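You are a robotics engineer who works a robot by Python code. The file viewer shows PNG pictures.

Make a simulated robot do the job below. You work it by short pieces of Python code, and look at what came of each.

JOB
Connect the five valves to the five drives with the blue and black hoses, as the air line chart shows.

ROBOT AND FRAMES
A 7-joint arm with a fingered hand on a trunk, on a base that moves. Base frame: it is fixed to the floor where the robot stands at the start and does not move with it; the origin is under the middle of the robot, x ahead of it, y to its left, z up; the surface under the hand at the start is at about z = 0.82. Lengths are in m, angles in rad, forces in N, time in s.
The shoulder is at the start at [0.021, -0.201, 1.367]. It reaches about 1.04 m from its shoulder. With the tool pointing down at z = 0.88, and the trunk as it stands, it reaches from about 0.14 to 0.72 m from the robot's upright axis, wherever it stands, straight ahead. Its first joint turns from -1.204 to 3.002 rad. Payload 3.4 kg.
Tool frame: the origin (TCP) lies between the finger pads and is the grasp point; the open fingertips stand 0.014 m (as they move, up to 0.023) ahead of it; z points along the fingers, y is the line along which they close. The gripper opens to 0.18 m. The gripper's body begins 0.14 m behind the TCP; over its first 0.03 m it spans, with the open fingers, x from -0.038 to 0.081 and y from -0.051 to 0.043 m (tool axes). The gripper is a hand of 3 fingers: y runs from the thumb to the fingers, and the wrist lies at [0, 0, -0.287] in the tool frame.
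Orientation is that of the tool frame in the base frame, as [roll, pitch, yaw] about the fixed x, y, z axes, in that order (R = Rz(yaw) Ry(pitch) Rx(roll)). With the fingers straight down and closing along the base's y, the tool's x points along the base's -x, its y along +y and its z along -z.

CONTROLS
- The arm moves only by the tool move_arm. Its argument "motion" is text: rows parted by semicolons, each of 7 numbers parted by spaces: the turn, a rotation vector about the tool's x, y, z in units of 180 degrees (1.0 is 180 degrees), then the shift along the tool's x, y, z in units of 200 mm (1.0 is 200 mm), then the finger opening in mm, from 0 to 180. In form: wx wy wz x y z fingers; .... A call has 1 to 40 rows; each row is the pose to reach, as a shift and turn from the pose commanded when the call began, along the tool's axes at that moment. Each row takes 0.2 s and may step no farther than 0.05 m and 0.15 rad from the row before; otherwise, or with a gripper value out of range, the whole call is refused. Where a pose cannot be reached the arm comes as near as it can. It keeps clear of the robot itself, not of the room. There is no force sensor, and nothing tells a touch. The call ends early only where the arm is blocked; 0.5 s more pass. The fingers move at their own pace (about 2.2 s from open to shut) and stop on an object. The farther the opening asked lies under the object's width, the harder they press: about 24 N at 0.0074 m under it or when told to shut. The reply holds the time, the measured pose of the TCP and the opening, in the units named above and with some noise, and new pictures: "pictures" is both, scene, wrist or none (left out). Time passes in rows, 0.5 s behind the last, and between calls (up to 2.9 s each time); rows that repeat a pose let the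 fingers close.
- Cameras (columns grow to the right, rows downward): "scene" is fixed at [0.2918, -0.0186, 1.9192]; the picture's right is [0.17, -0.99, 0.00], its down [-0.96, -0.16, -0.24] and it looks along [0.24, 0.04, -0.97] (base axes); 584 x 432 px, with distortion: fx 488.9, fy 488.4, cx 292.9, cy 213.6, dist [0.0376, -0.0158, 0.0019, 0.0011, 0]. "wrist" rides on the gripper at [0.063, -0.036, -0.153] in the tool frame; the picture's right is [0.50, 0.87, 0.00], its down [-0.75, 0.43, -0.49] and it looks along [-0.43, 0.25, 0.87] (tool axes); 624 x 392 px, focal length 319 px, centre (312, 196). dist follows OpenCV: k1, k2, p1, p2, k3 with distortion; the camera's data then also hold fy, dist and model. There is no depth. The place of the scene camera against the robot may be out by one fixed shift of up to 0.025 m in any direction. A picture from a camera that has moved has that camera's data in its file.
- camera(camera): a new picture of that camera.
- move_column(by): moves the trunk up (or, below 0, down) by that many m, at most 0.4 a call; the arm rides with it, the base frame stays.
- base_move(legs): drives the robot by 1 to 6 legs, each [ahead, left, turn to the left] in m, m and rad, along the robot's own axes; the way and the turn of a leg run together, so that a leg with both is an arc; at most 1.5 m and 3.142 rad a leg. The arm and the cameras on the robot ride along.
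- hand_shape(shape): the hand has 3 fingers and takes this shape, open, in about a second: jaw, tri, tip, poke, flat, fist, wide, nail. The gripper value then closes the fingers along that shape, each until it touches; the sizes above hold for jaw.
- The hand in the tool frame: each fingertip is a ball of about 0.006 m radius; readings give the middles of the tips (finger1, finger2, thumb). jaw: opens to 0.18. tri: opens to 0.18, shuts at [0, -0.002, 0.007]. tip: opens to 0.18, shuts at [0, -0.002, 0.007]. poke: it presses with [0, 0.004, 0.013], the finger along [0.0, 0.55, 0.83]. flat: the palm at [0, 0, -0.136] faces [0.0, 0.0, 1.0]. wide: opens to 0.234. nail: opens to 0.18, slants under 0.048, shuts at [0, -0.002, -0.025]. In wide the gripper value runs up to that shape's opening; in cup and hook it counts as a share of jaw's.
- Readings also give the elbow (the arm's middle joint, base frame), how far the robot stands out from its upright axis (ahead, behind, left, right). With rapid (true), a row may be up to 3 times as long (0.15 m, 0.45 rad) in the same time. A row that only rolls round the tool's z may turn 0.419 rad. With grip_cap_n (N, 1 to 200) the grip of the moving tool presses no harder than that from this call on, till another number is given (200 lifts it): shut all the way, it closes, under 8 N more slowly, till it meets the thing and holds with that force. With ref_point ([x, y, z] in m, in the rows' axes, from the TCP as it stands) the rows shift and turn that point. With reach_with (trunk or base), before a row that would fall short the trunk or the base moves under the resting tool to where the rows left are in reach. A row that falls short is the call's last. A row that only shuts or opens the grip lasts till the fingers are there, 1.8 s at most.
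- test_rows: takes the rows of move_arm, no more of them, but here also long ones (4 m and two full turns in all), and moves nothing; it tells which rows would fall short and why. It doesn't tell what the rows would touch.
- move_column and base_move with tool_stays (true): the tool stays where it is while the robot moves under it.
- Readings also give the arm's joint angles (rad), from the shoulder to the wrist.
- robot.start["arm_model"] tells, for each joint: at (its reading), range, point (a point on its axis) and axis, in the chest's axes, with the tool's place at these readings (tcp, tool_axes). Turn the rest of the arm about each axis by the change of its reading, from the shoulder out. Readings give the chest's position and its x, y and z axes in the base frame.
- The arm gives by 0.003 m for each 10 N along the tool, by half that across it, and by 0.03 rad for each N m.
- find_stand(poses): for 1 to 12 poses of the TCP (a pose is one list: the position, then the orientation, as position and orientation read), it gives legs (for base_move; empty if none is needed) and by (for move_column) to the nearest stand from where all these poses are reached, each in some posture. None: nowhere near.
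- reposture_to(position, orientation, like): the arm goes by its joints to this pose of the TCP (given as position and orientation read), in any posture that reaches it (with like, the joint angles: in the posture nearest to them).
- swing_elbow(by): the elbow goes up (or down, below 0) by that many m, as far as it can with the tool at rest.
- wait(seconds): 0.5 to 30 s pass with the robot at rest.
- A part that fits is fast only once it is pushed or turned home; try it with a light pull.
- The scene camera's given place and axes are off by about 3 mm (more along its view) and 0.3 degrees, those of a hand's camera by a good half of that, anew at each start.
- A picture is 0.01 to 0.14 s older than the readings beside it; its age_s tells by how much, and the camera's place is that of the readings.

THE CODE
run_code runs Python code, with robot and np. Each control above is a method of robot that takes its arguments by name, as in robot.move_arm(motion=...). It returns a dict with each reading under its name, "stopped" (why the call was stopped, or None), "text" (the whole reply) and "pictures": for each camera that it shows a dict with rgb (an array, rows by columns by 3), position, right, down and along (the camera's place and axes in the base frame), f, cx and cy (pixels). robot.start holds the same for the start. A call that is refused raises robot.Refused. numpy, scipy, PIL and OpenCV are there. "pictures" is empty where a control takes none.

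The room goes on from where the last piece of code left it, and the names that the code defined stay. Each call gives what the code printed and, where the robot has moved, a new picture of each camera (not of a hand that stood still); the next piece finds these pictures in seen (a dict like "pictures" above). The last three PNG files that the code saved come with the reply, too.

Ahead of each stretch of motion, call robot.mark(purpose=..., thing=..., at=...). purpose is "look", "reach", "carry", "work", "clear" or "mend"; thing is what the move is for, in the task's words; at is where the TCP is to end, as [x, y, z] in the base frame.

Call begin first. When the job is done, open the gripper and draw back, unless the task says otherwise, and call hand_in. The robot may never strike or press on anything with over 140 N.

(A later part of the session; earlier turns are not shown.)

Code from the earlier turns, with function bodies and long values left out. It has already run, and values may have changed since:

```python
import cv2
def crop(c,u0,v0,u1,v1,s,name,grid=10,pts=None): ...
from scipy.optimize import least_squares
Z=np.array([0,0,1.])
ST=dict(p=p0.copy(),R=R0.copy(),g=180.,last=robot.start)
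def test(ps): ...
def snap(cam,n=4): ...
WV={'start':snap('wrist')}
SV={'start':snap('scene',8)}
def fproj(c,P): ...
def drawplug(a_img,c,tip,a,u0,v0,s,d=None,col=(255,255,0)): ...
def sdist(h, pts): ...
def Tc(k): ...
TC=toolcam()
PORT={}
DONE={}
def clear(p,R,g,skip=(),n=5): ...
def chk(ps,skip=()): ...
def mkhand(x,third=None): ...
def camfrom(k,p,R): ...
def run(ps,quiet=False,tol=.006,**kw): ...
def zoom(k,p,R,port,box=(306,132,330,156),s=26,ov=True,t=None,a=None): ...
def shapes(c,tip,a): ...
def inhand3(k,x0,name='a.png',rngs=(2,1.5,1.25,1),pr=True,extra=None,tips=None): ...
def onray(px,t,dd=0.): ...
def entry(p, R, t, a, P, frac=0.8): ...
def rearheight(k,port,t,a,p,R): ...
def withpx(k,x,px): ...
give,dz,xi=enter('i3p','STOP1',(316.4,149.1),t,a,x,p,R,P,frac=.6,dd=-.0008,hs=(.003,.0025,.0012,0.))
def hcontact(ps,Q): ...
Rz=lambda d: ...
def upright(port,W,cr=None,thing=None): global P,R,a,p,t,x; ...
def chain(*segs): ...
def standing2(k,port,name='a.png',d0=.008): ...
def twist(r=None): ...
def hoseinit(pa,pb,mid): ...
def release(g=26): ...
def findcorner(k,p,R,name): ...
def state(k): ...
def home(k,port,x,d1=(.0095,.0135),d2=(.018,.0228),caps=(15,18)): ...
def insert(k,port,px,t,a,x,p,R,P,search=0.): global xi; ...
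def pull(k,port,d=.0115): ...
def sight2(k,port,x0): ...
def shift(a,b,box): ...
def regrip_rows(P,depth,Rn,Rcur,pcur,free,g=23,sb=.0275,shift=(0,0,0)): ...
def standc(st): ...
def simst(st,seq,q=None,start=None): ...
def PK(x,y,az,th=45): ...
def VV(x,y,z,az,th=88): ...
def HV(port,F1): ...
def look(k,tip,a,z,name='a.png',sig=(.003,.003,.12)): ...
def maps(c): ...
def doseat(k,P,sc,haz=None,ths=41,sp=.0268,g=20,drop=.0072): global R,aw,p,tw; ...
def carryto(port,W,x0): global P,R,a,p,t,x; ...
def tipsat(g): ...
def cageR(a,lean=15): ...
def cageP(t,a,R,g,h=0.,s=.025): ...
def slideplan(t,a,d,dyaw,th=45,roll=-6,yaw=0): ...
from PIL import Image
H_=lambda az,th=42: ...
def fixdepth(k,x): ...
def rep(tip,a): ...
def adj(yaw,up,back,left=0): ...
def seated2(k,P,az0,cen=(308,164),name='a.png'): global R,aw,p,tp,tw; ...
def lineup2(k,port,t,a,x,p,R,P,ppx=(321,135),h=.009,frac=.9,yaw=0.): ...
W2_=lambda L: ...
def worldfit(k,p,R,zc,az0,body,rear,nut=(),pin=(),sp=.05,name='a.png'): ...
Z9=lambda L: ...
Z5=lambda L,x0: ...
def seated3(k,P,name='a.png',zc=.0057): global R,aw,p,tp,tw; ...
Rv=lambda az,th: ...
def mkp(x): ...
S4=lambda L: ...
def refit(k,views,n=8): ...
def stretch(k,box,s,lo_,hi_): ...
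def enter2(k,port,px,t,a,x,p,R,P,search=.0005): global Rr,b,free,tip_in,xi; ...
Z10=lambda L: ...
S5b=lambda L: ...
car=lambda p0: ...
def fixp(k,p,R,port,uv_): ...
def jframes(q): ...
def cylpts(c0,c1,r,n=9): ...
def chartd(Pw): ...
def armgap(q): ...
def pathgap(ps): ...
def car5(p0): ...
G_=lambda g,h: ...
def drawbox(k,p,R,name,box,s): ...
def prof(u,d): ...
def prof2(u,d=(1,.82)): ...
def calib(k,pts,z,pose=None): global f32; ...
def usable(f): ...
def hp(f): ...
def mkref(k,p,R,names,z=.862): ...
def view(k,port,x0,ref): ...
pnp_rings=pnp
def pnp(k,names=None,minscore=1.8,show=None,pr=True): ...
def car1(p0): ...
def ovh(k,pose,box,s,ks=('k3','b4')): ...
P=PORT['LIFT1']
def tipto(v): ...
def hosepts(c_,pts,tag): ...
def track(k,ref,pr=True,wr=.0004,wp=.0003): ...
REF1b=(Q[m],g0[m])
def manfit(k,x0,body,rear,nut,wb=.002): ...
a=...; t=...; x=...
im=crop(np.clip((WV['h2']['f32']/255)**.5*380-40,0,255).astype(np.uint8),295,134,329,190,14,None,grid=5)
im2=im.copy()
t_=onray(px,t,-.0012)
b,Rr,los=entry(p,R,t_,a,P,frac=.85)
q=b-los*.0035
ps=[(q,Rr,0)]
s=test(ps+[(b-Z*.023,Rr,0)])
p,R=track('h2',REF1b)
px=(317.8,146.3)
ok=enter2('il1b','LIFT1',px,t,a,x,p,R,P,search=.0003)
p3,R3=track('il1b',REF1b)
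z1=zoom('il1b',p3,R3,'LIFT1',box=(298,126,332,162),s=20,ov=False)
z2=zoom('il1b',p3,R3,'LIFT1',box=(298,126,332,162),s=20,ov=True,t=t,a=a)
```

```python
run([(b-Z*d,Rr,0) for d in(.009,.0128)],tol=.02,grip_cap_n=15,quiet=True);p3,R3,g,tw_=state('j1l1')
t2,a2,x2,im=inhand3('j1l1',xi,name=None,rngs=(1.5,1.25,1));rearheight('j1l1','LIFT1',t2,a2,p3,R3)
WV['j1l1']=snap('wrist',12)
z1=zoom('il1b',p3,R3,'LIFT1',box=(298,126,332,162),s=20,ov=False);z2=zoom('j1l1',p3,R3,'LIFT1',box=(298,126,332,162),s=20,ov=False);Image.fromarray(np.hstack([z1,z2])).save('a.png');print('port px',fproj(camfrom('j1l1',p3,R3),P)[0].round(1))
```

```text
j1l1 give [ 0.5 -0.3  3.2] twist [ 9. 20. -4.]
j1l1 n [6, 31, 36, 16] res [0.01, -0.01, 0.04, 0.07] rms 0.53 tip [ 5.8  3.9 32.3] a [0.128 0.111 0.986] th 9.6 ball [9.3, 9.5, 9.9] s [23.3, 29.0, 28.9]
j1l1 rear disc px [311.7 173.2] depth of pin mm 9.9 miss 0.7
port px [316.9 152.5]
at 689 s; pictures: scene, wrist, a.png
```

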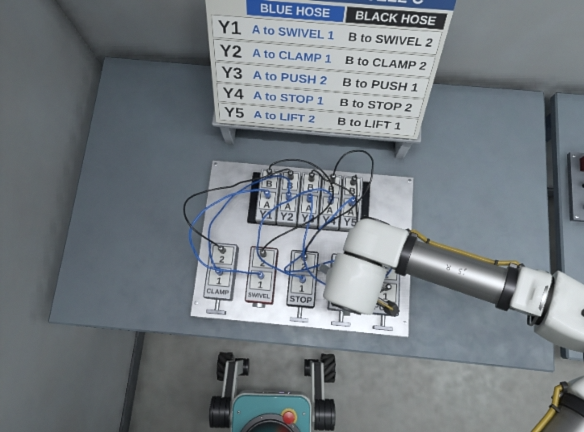

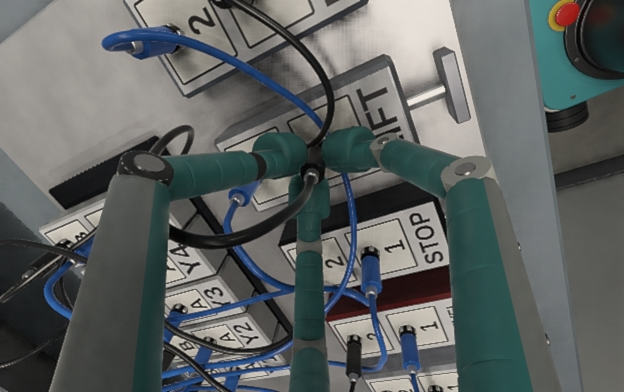

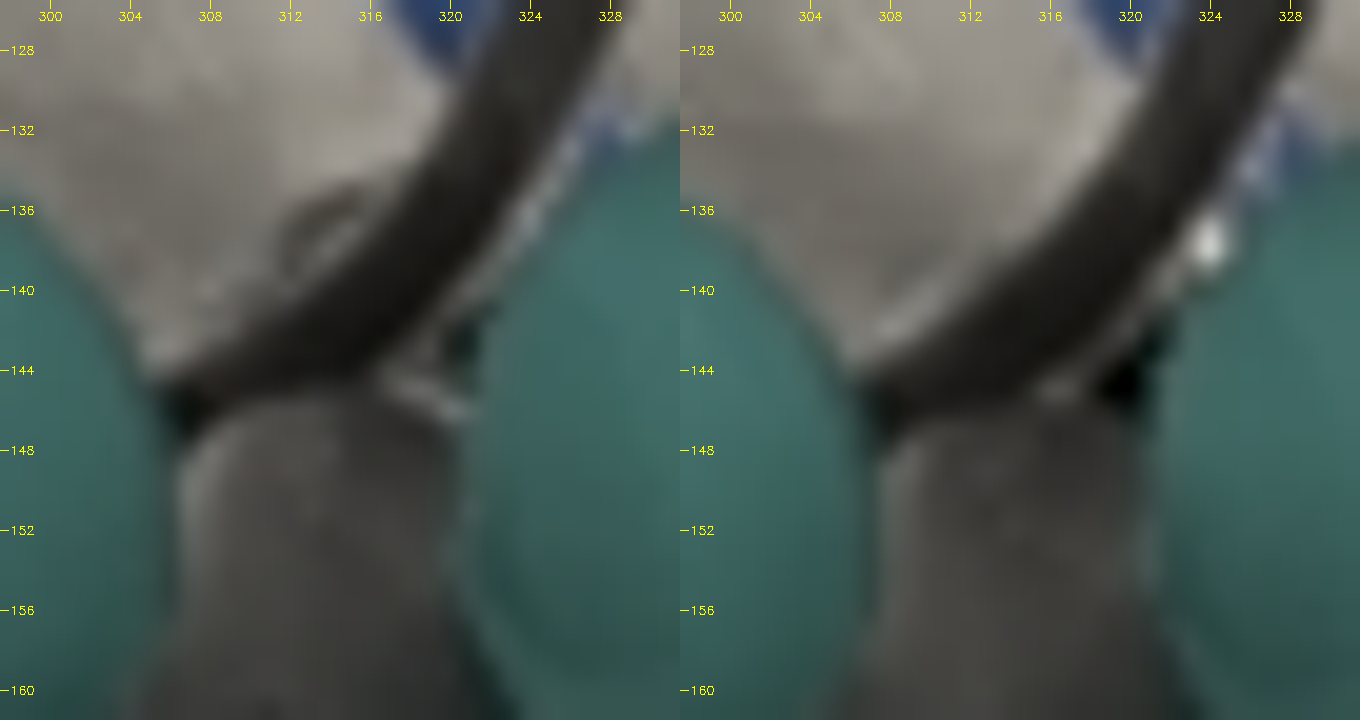

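```python
run([(b-Z*d,Rr,0) for d in(.0172,.0218)],tol=.02,grip_cap_n=18,quiet=True);p3,R3,g,tw_=state('jl1')
WV['jl1']=snap('wrist',12);t2,a2,x2,im=inhand3('jl1',x2-[0,0,.0015,0,0],name=None,rngs=(2,1.5,1));rearheight('jl1','LIFT1',t2,a2,p3,R3);print('tip-port',np.round((p3+R3@t2-P)*1e3,1),'port px',fproj(camfrom('jl1',p3,R3),P)[0].round(1))
z1=zoom('j1l1',p3,R3,'LIFT1',box=(296,128,332,190),s=13,ov=False);z2=zoom('jl1',p3,R3,'LIFT1',box=(296,128,332,190),s=13,ov=False);z3=zoom('jl1',p3,R3,'LIFT1',box=(296,128,332,190),s=13,t=t2,a=a2);Image.fromarray(np.hstack([z1,z2,z3])).save('a.png')
```

```text
jl1 give [ 0.7 -0.4  5.3] twist [12. 21.  1.]
jl1 n [14, 36, 34, 16] res [0.03, 0.06, 0.01, 0.08] rms 0.56 tip [ 5.1  2.8 31.4] a [0.138 0.076 0.988] th 9.1 ball [9.0, 9.4, 9.7] s [24.0, 27.9, 27.4]
jl1 rear disc px [311.  175.8] depth of pin mm 14.0 miss 0.5
tip-port [ -0.5  -0.8 -16.2] port px [315.6 157.5]
at 690 s; pictures: scene, wrist, a.png
```

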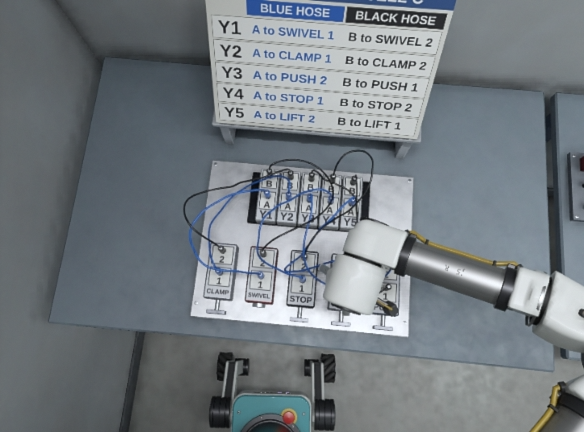

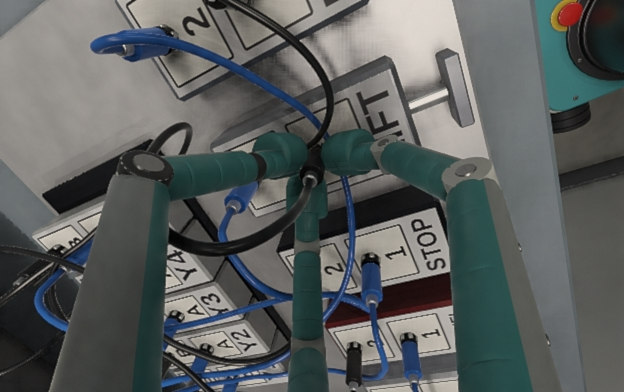

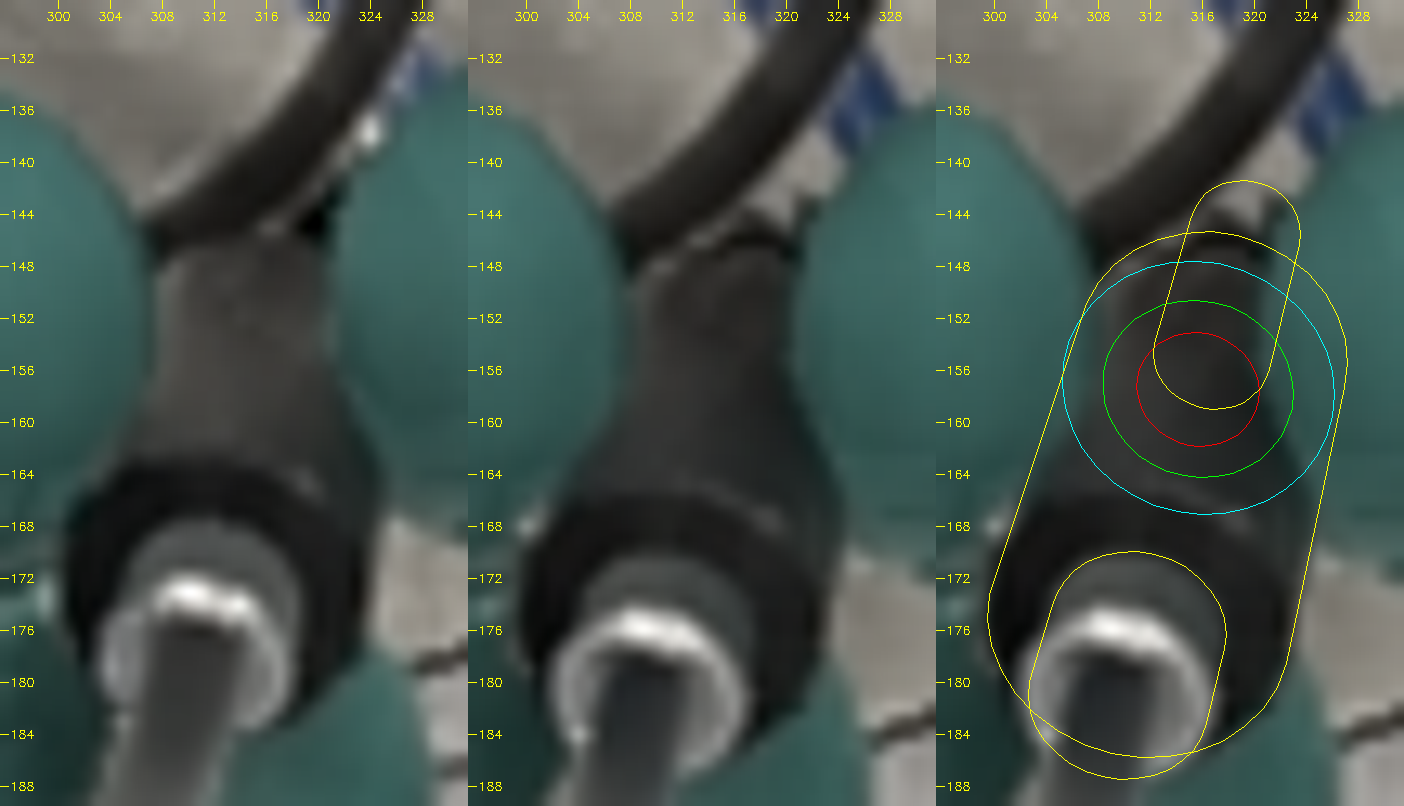

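```python
pull('kl1','LIFT1',.010)
p3,R3=track('kl1',REF1b);t2,a2,x2,im=inhand3('kl1',xi,name=None,rngs=(2,1.5,1));rearheight('kl1','LIFT1',t2,a2,p3,R3);print('port px',fproj(camfrom('kl1',p3,R3),P)[0].round(1))
WV['kl1b']=snap('wrist',12)
z2=zoom('jl1',p3,R3,'LIFT1',box=(296,128,332,190),s=13,ov=False);z3=zoom('kl1b',p3,R3,'LIFT1',box=(296,128,332,190),s=13,ov=False);Image.fromarray(np.hstack([z2,z3])).save('a.png')
```

```text
kl1 give [ 0.9 -1.2 -3.2] twist [11. 23.  2.]
kl1 pts 837 corr 0.94 vs cmd [ 1.5 -0.6 -2.5] [2.4 3.  0.1]
kl1 n [13, 32, 34, 15] res [-0.05, 0.11, 0.09, 0.09] rms 0.57 tip [ 5.4  4.  33.6] a [0.127 0.087 0.988] th 8.8 ball [10.0, 9.9, 9.1] s [25.0, 28.9, 28.5]
kl1 rear disc px [313.  173.7] depth of pin mm 14.3 miss 0.6
port px [317.1 156.1]
at 691 s; pictures: scene, wrist, b.png, a.png
```

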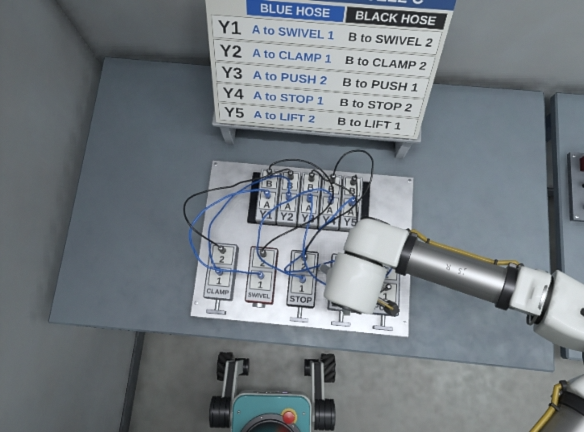

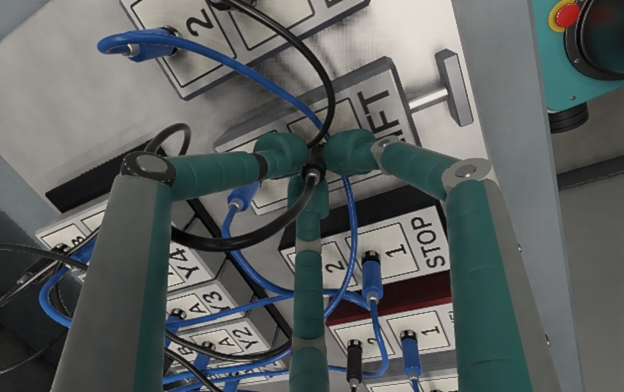

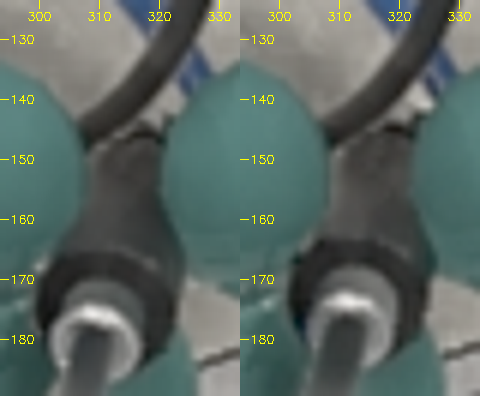

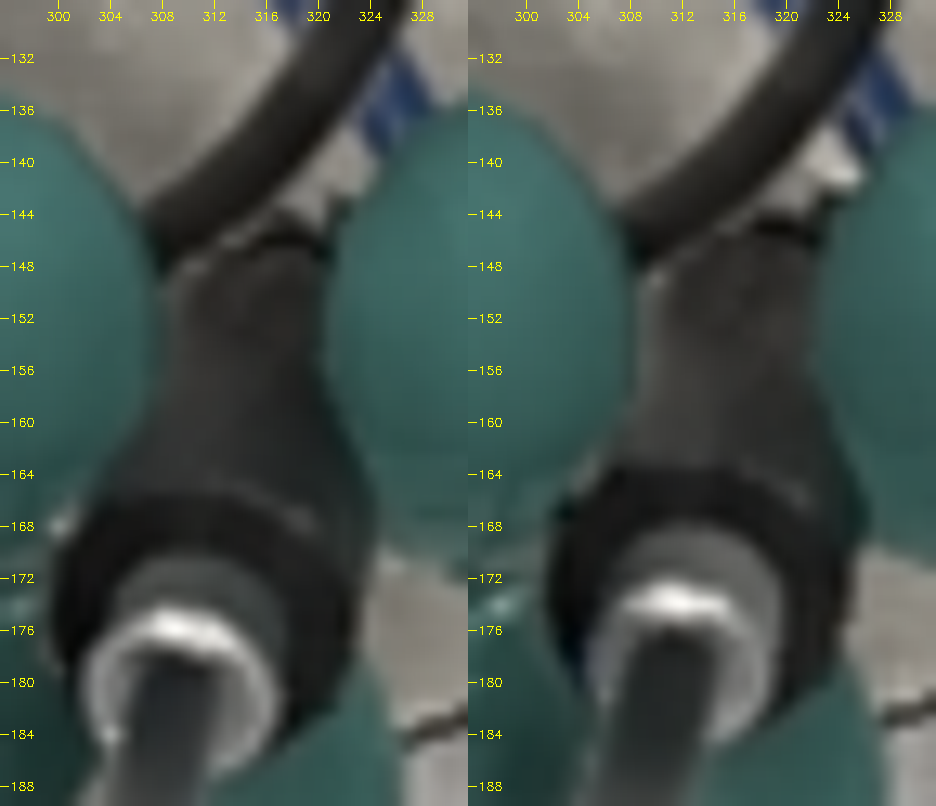

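```python
DONE['LIFT1']='black';CURREF=None;p0,R0=ST['p'].copy(),ST['R'].copy()
W=[(p0+[-.002,0,.05],R0,26),(p0+[-.012,-.004,.11],R0,26),(p0+[-.022,-.012,.16],R0,30)]
ps=chain(release(24),(W,dict(vmax=.04,wmax=.12)));s=test(ps);print(len(ps),s[:30],[clear(*q,('plugLIFT1','fLIFT1'),1)[0] for q in ps[:6]])
if s.startswith('every'):
    robot.mark(purpose='clear',thing='black plug in LIFT 1',at=ps[-1][0].tolist());r=run(ps)
    WV['l7']=snap('wrist',10);Image.fromarray(crop(WV['l7']['rgb'],60,40,460,340,3,None,grid=20)).save('a.png')
```

```text
9 every row is in reach
fingerti [(13.2, 'LIFT', 'F1.0.0'), (13.6, 'LIFT', 'F1.0.0'), (25.6, 'plugLIFT2', 'T.0.3'), (28.6, 'plugLIFT2', 'T.0.0'), (49.9, 'plugLIFT2', 'T.0.0'), (79.1, 'plugLIFT2', 'F2.0.0')]
t 692.9 pos [ 0.407  -0.1084  1.0509] err mm [ 1.5  0.1 -1. ] rot [3.7 0.3 1.6] w 0.0289 q [ 1.83  0.96 -1.68  2.18 -1.54  1.57  2.25] 
tips [[18.0, 10.8, 7.8], [-18.5, 10.7, 6.8], [-0.1, -22.4, 8.4]] chest z 1.2872
at 693 s; pictures: scene, wrist, a.png
```

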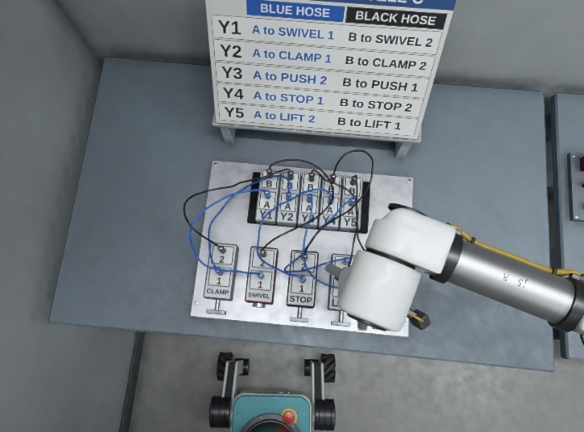

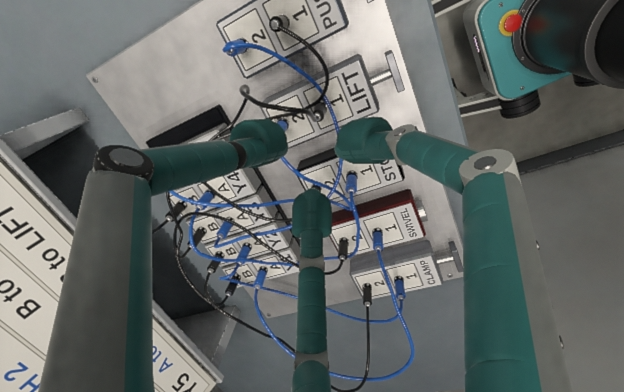

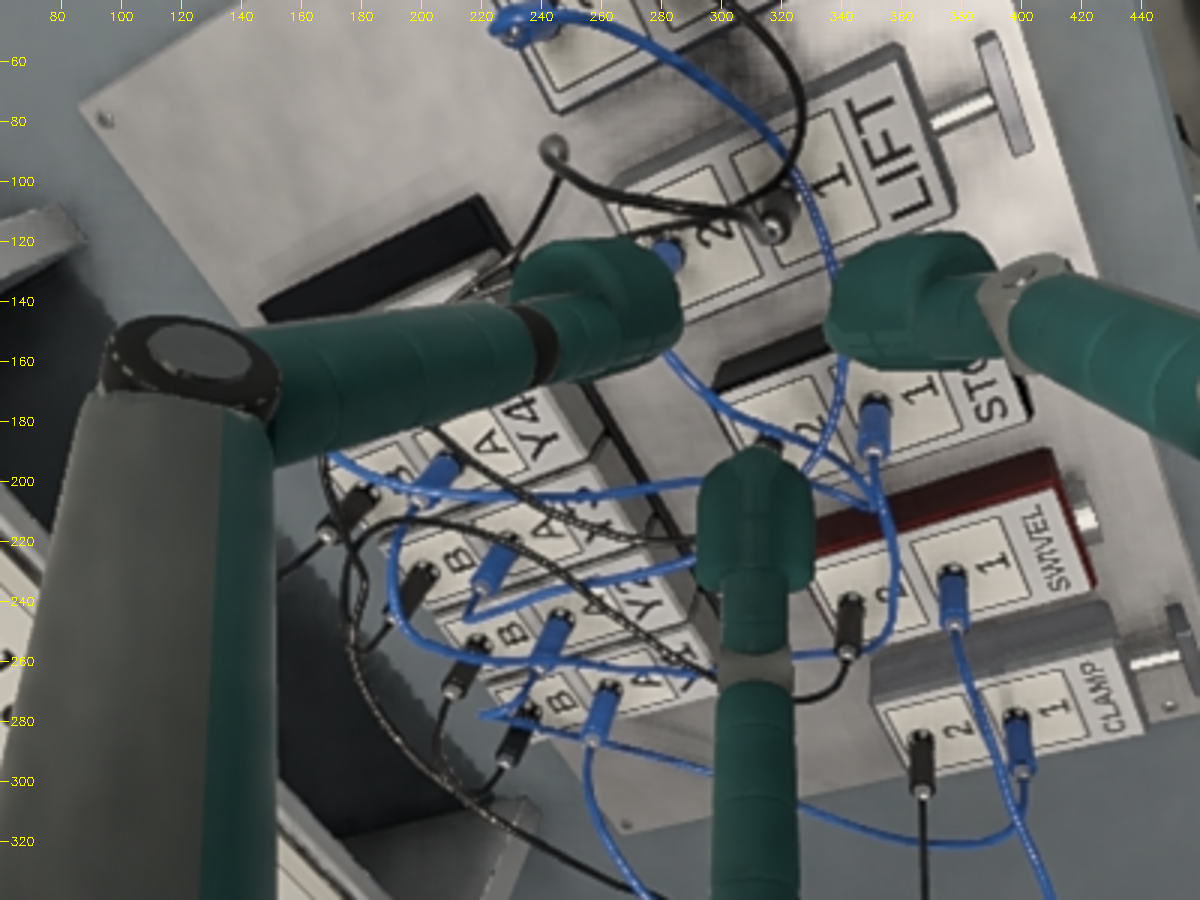

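```python
print([k for k in WV if k[0] in 'k'])
def plugtile(k,port,pose=None,half=34,s=5,ov=True):
    pose=pose or pnp_rings(k,minscore=9,pr=False)[:2];c=camfrom(k,*pose);u=fproj(c,PORT[port]+Z*.012)[0];x0,y0=int(u[0])-half,int(u[1])-half
    f=np.pad(np.clip((WV[k]['f32']/255)**.7*300,0,255).astype(np.uint8),((80,80),(80,80),(0,0)));im=cv2.resize(f[y0+80:y0+80+2*half,x0+80:x0+80+2*half],None,fx=s,fy=s,interpolation=cv2.INTER_CUBIC)
    if ov: drawplug(im,c,PORT[port]-Z*.0135,-Z,x0,y0,s)
    cv2.putText(im,k+' '+port,(4,16),0,.5,(255,0,0),1);return im
rows_=[np.hstack([plugtile(k,n,ov=ov) for k,n in(('ky4b','Y5B'),('iy4b','Y5B'),('jy3b','Y5B'),('hs2','Y3B'),('ky4b','Y4A'))]) for ov in(False,True)]
Image.fromarray(np.vstack(rows_)).save('a.png')
```

```text
['k4', 'k4b', 'k4c', 'k4f', 'k3n', 'k3f', 'kc1', 'ky2', 'ks1', 'ky1', 'k2', 'ky1b', 'k2f', 'k2g', 'k2h', 'ks2', 'ky2b', 'kc2', 'k3', 'ky3b', 'k3g', 'kp1', 'k5', 'k5b', 'ky4b', 'k5f', 'ks2b', 'k1f', 'kl1', 'kl1b']
at 693 s; pictures: a.png
```

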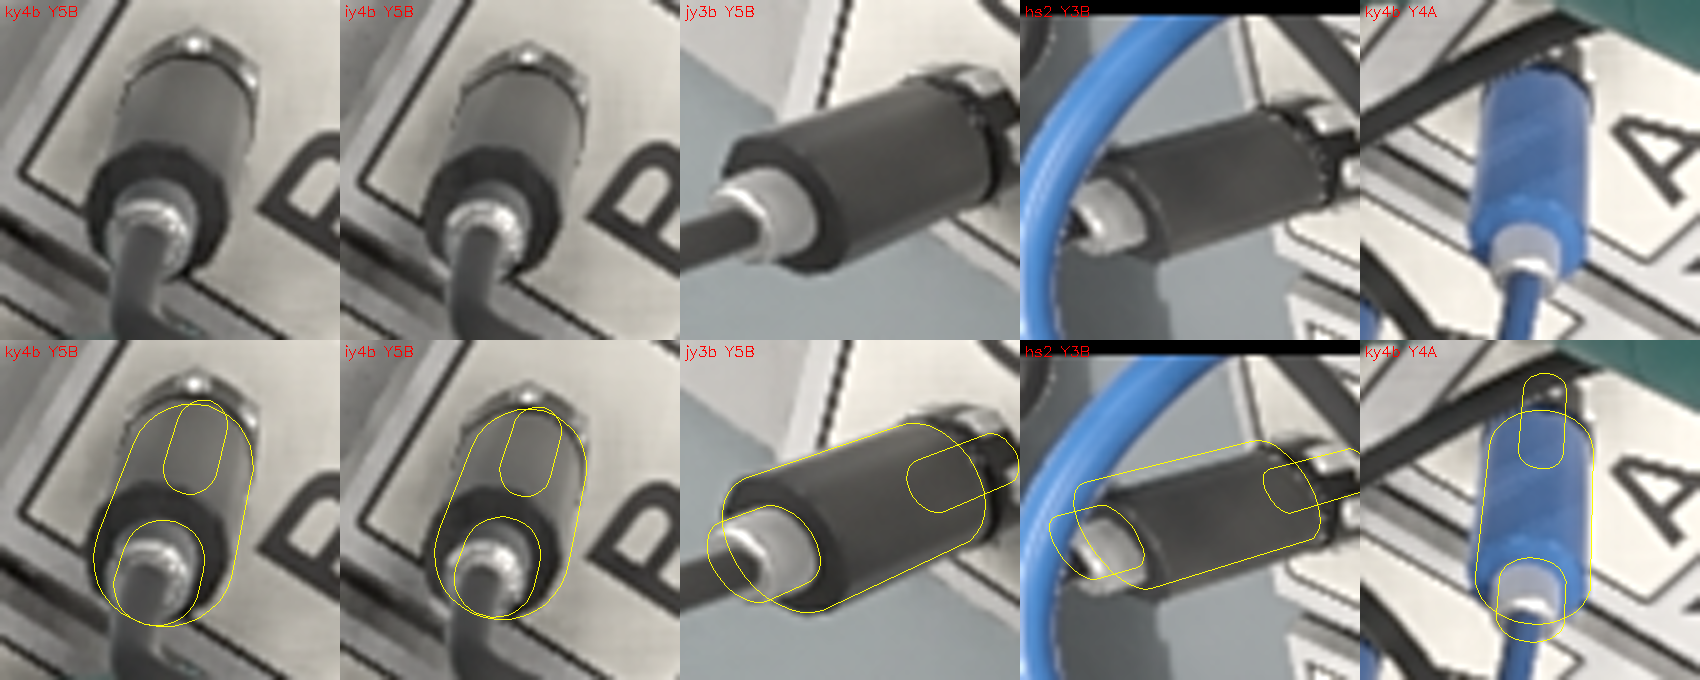

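```python
W=[(np.array([.385,-.22,1.075]),ST['R'],75),(np.array([.37,-.34,1.08]),ST['R'],120)]
ps=chain((W,dict(vmax=.04,wmax=.12)));s=test(ps);print(len(ps),s[:30],chk(ps))
if s.startswith('every'):
    robot.mark(purpose='clear',thing='air line panel',at=ps[-1][0].tolist());r=run(ps)
    SV['end']=snap('scene',12);WV['end']=snap('wrist',12)
    Image.fromarray(crop(SV['end']['rgb'],175,135,425,340,5,None)).save('a.png')
    Image.fromarray(crop(SV['end']['rgb'],195,0,465,150,4,None)).save('b.png')
```

```text
8 every row is in reach
fingerti (137.9, 'plugLIFT1', 'F2.0.0', 0)
t 695.1 pos [ 0.3729 -0.3406  1.0795] err mm [ 2.9 -0.6 -0.5] rot [5.3 1.5 1.8] w 0.1211 q [ 1.85  1.67 -1.55  2.21 -1.54  1.73  1.57] 
tips [[55.6, 32.9, 7.7], [-56.2, 33.0, 8.3], [0.0, -65.7, 7.6]] chest z 1.2862
at 695 s; pictures: scene, wrist, a.png, b.png
```

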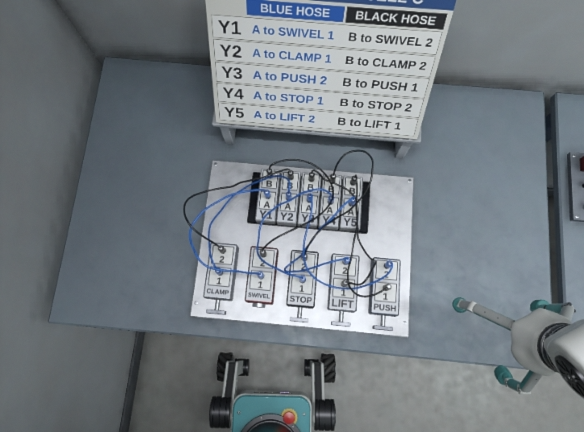

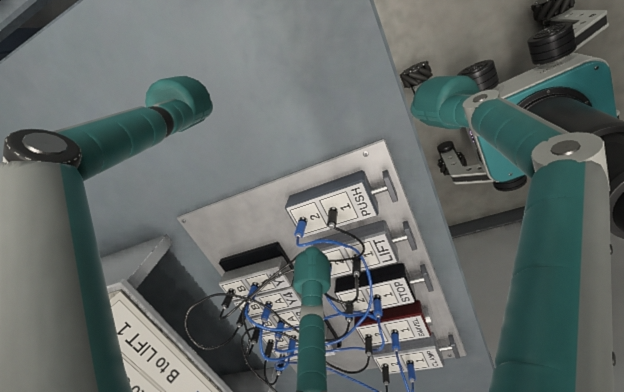

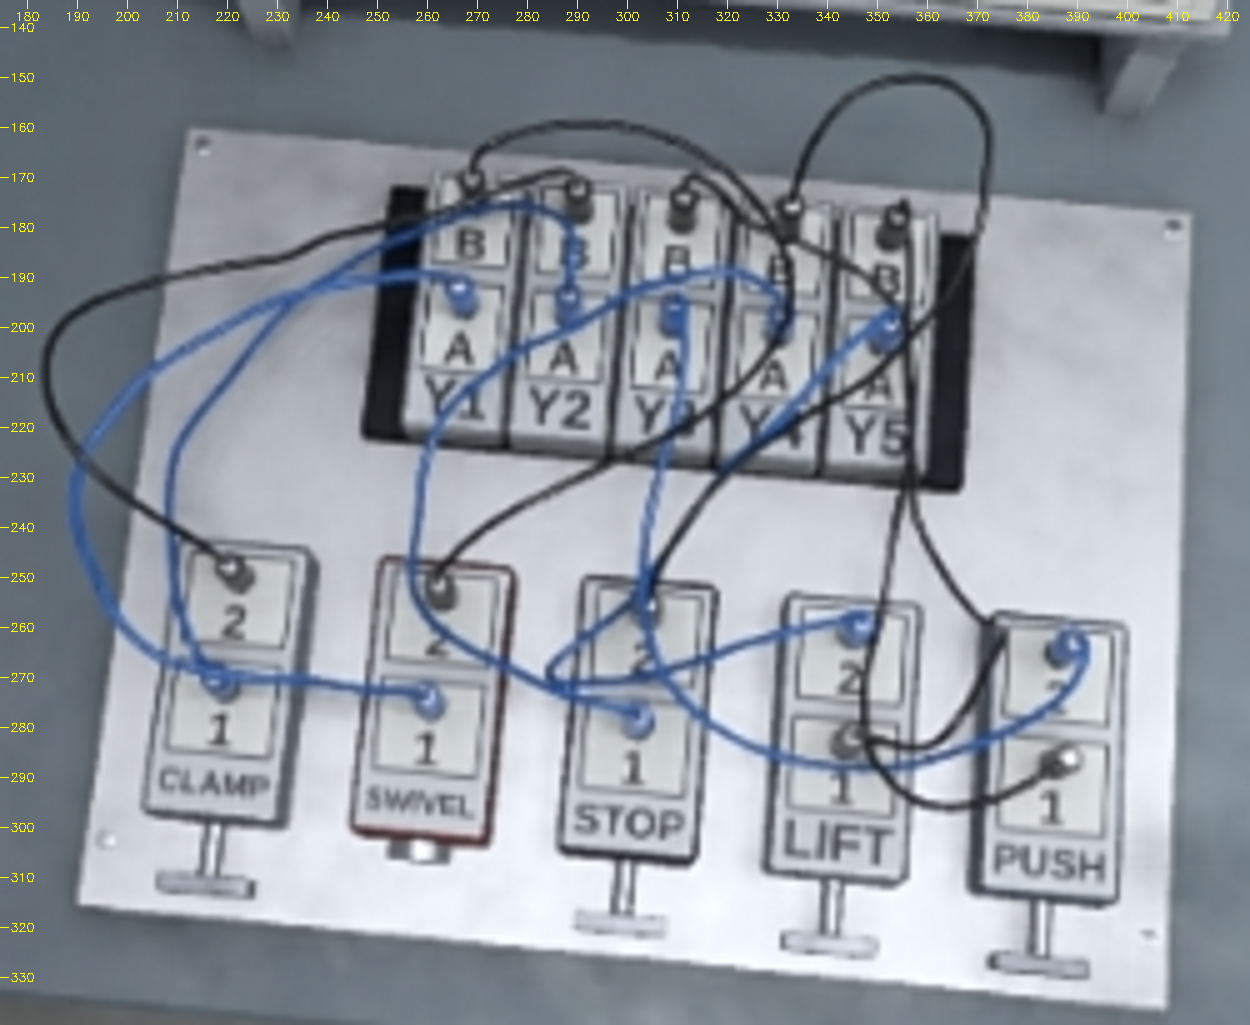

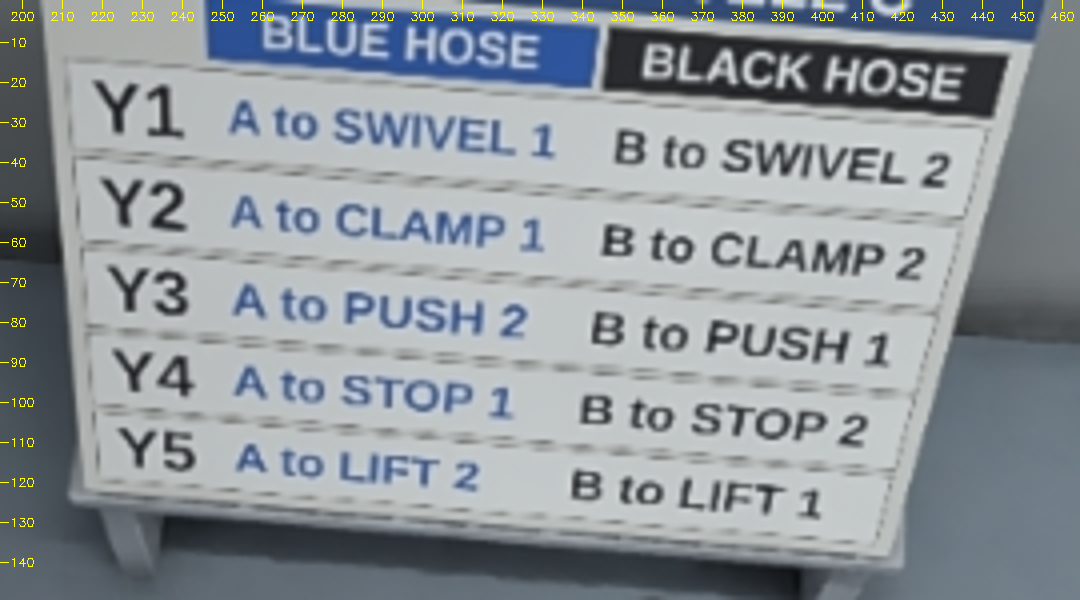

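```python
names=list(PORT);tiles=[]
best={'Y5B':'end','Y5A':'end','PUSH1':'end','PUSH2':'end','LIFT1':'end','LIFT2':'kl1b','STOP2':'end'}
for n in names: tiles.append(plugtile(best.get(n,'l7'),n,half=20 if best.get(n)!='kl1b' else 40,s=7 if best.get(n)!='kl1b' else 3.5))
tiles=[cv2.resize(t_,(280,280)) for t_ in tiles]
Image.fromarray(np.vstack([np.hstack(tiles[i:i+5]) for i in range(0,20,5)])).save('a.png')
s0=robot.start['pictures']['scene']['rgb'] if robot.start.get('pictures') else None
print(list(SV)[:4],s0 is not None)
if s0 is None: s0=SV[list(SV)[0]]['rgb']
Image.fromarray(np.hstack([s0,SV['end']['rgb']])).save('b.png')
```

```text
['start', 'mid', 'pre1', 'g1'] True
at 695 s; pictures: a.png, b.png
```

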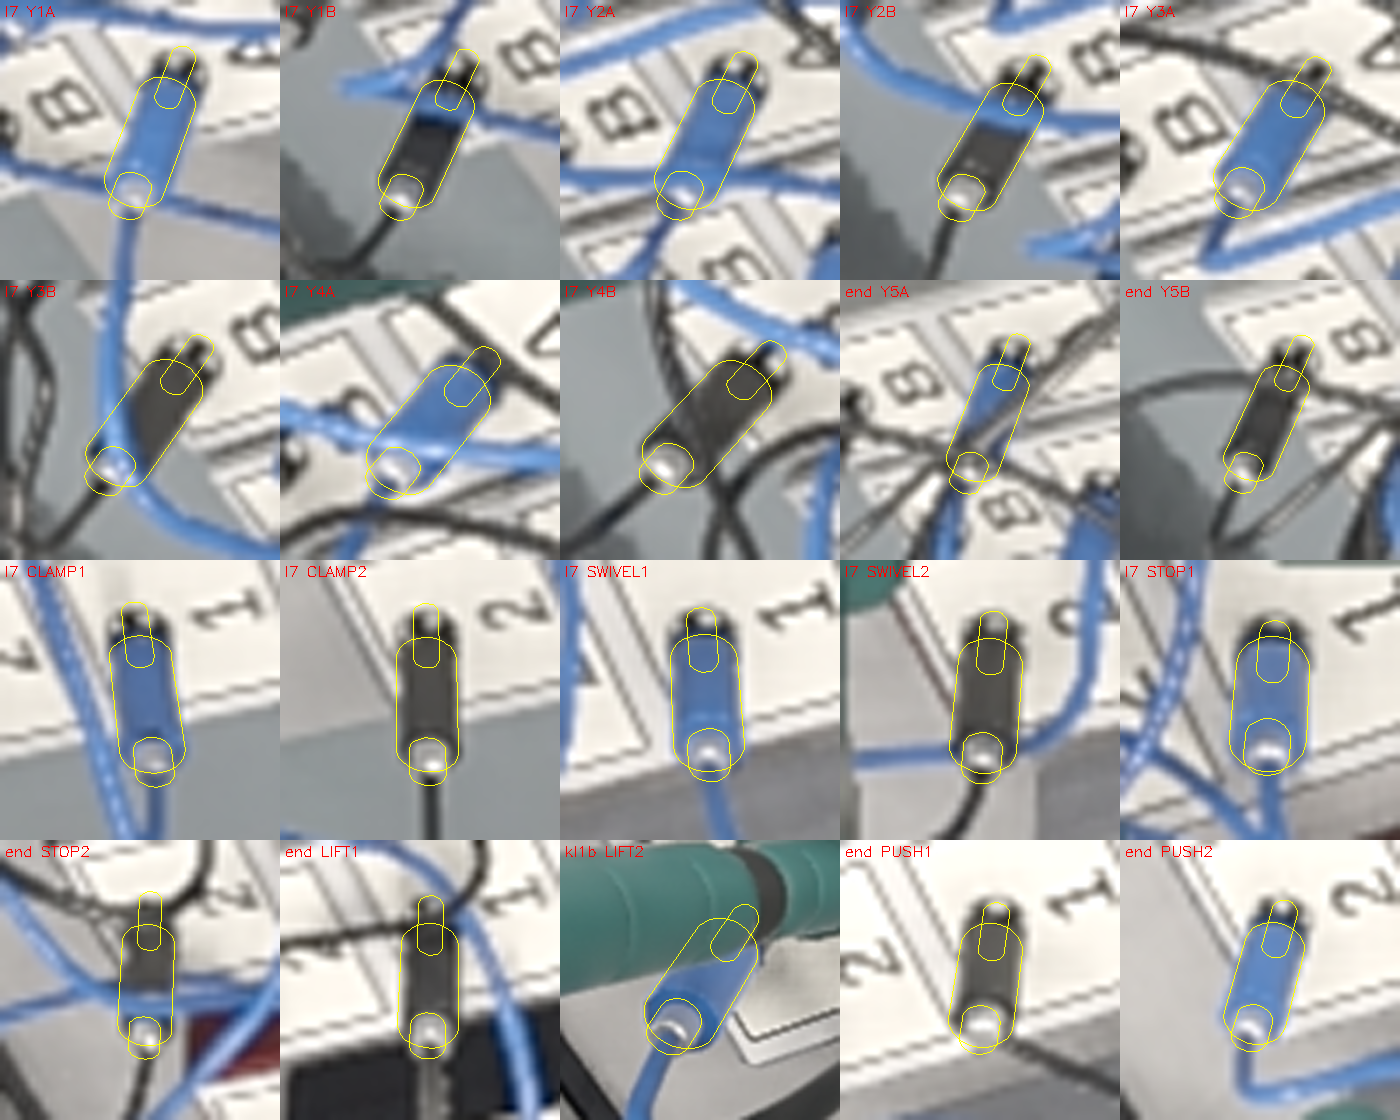

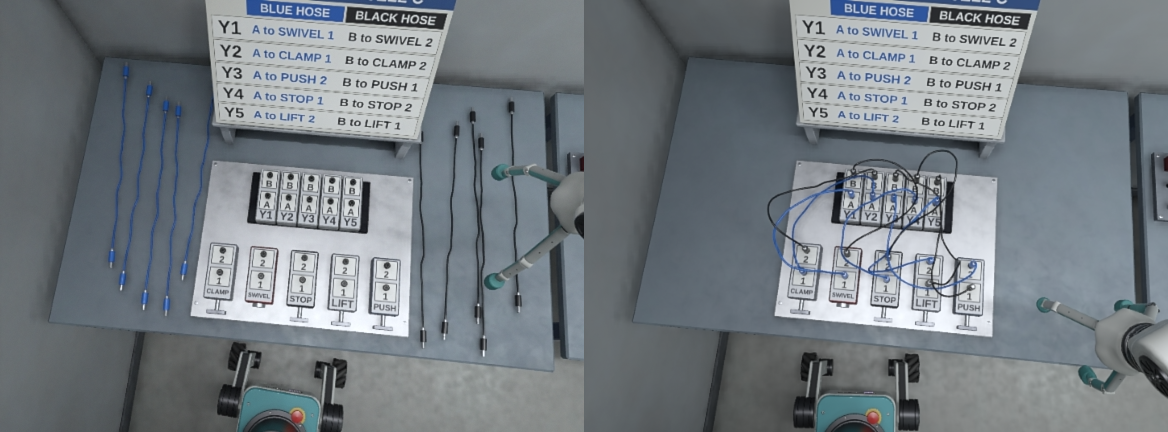

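Request:
hand_in()

```text
Handed in.
```

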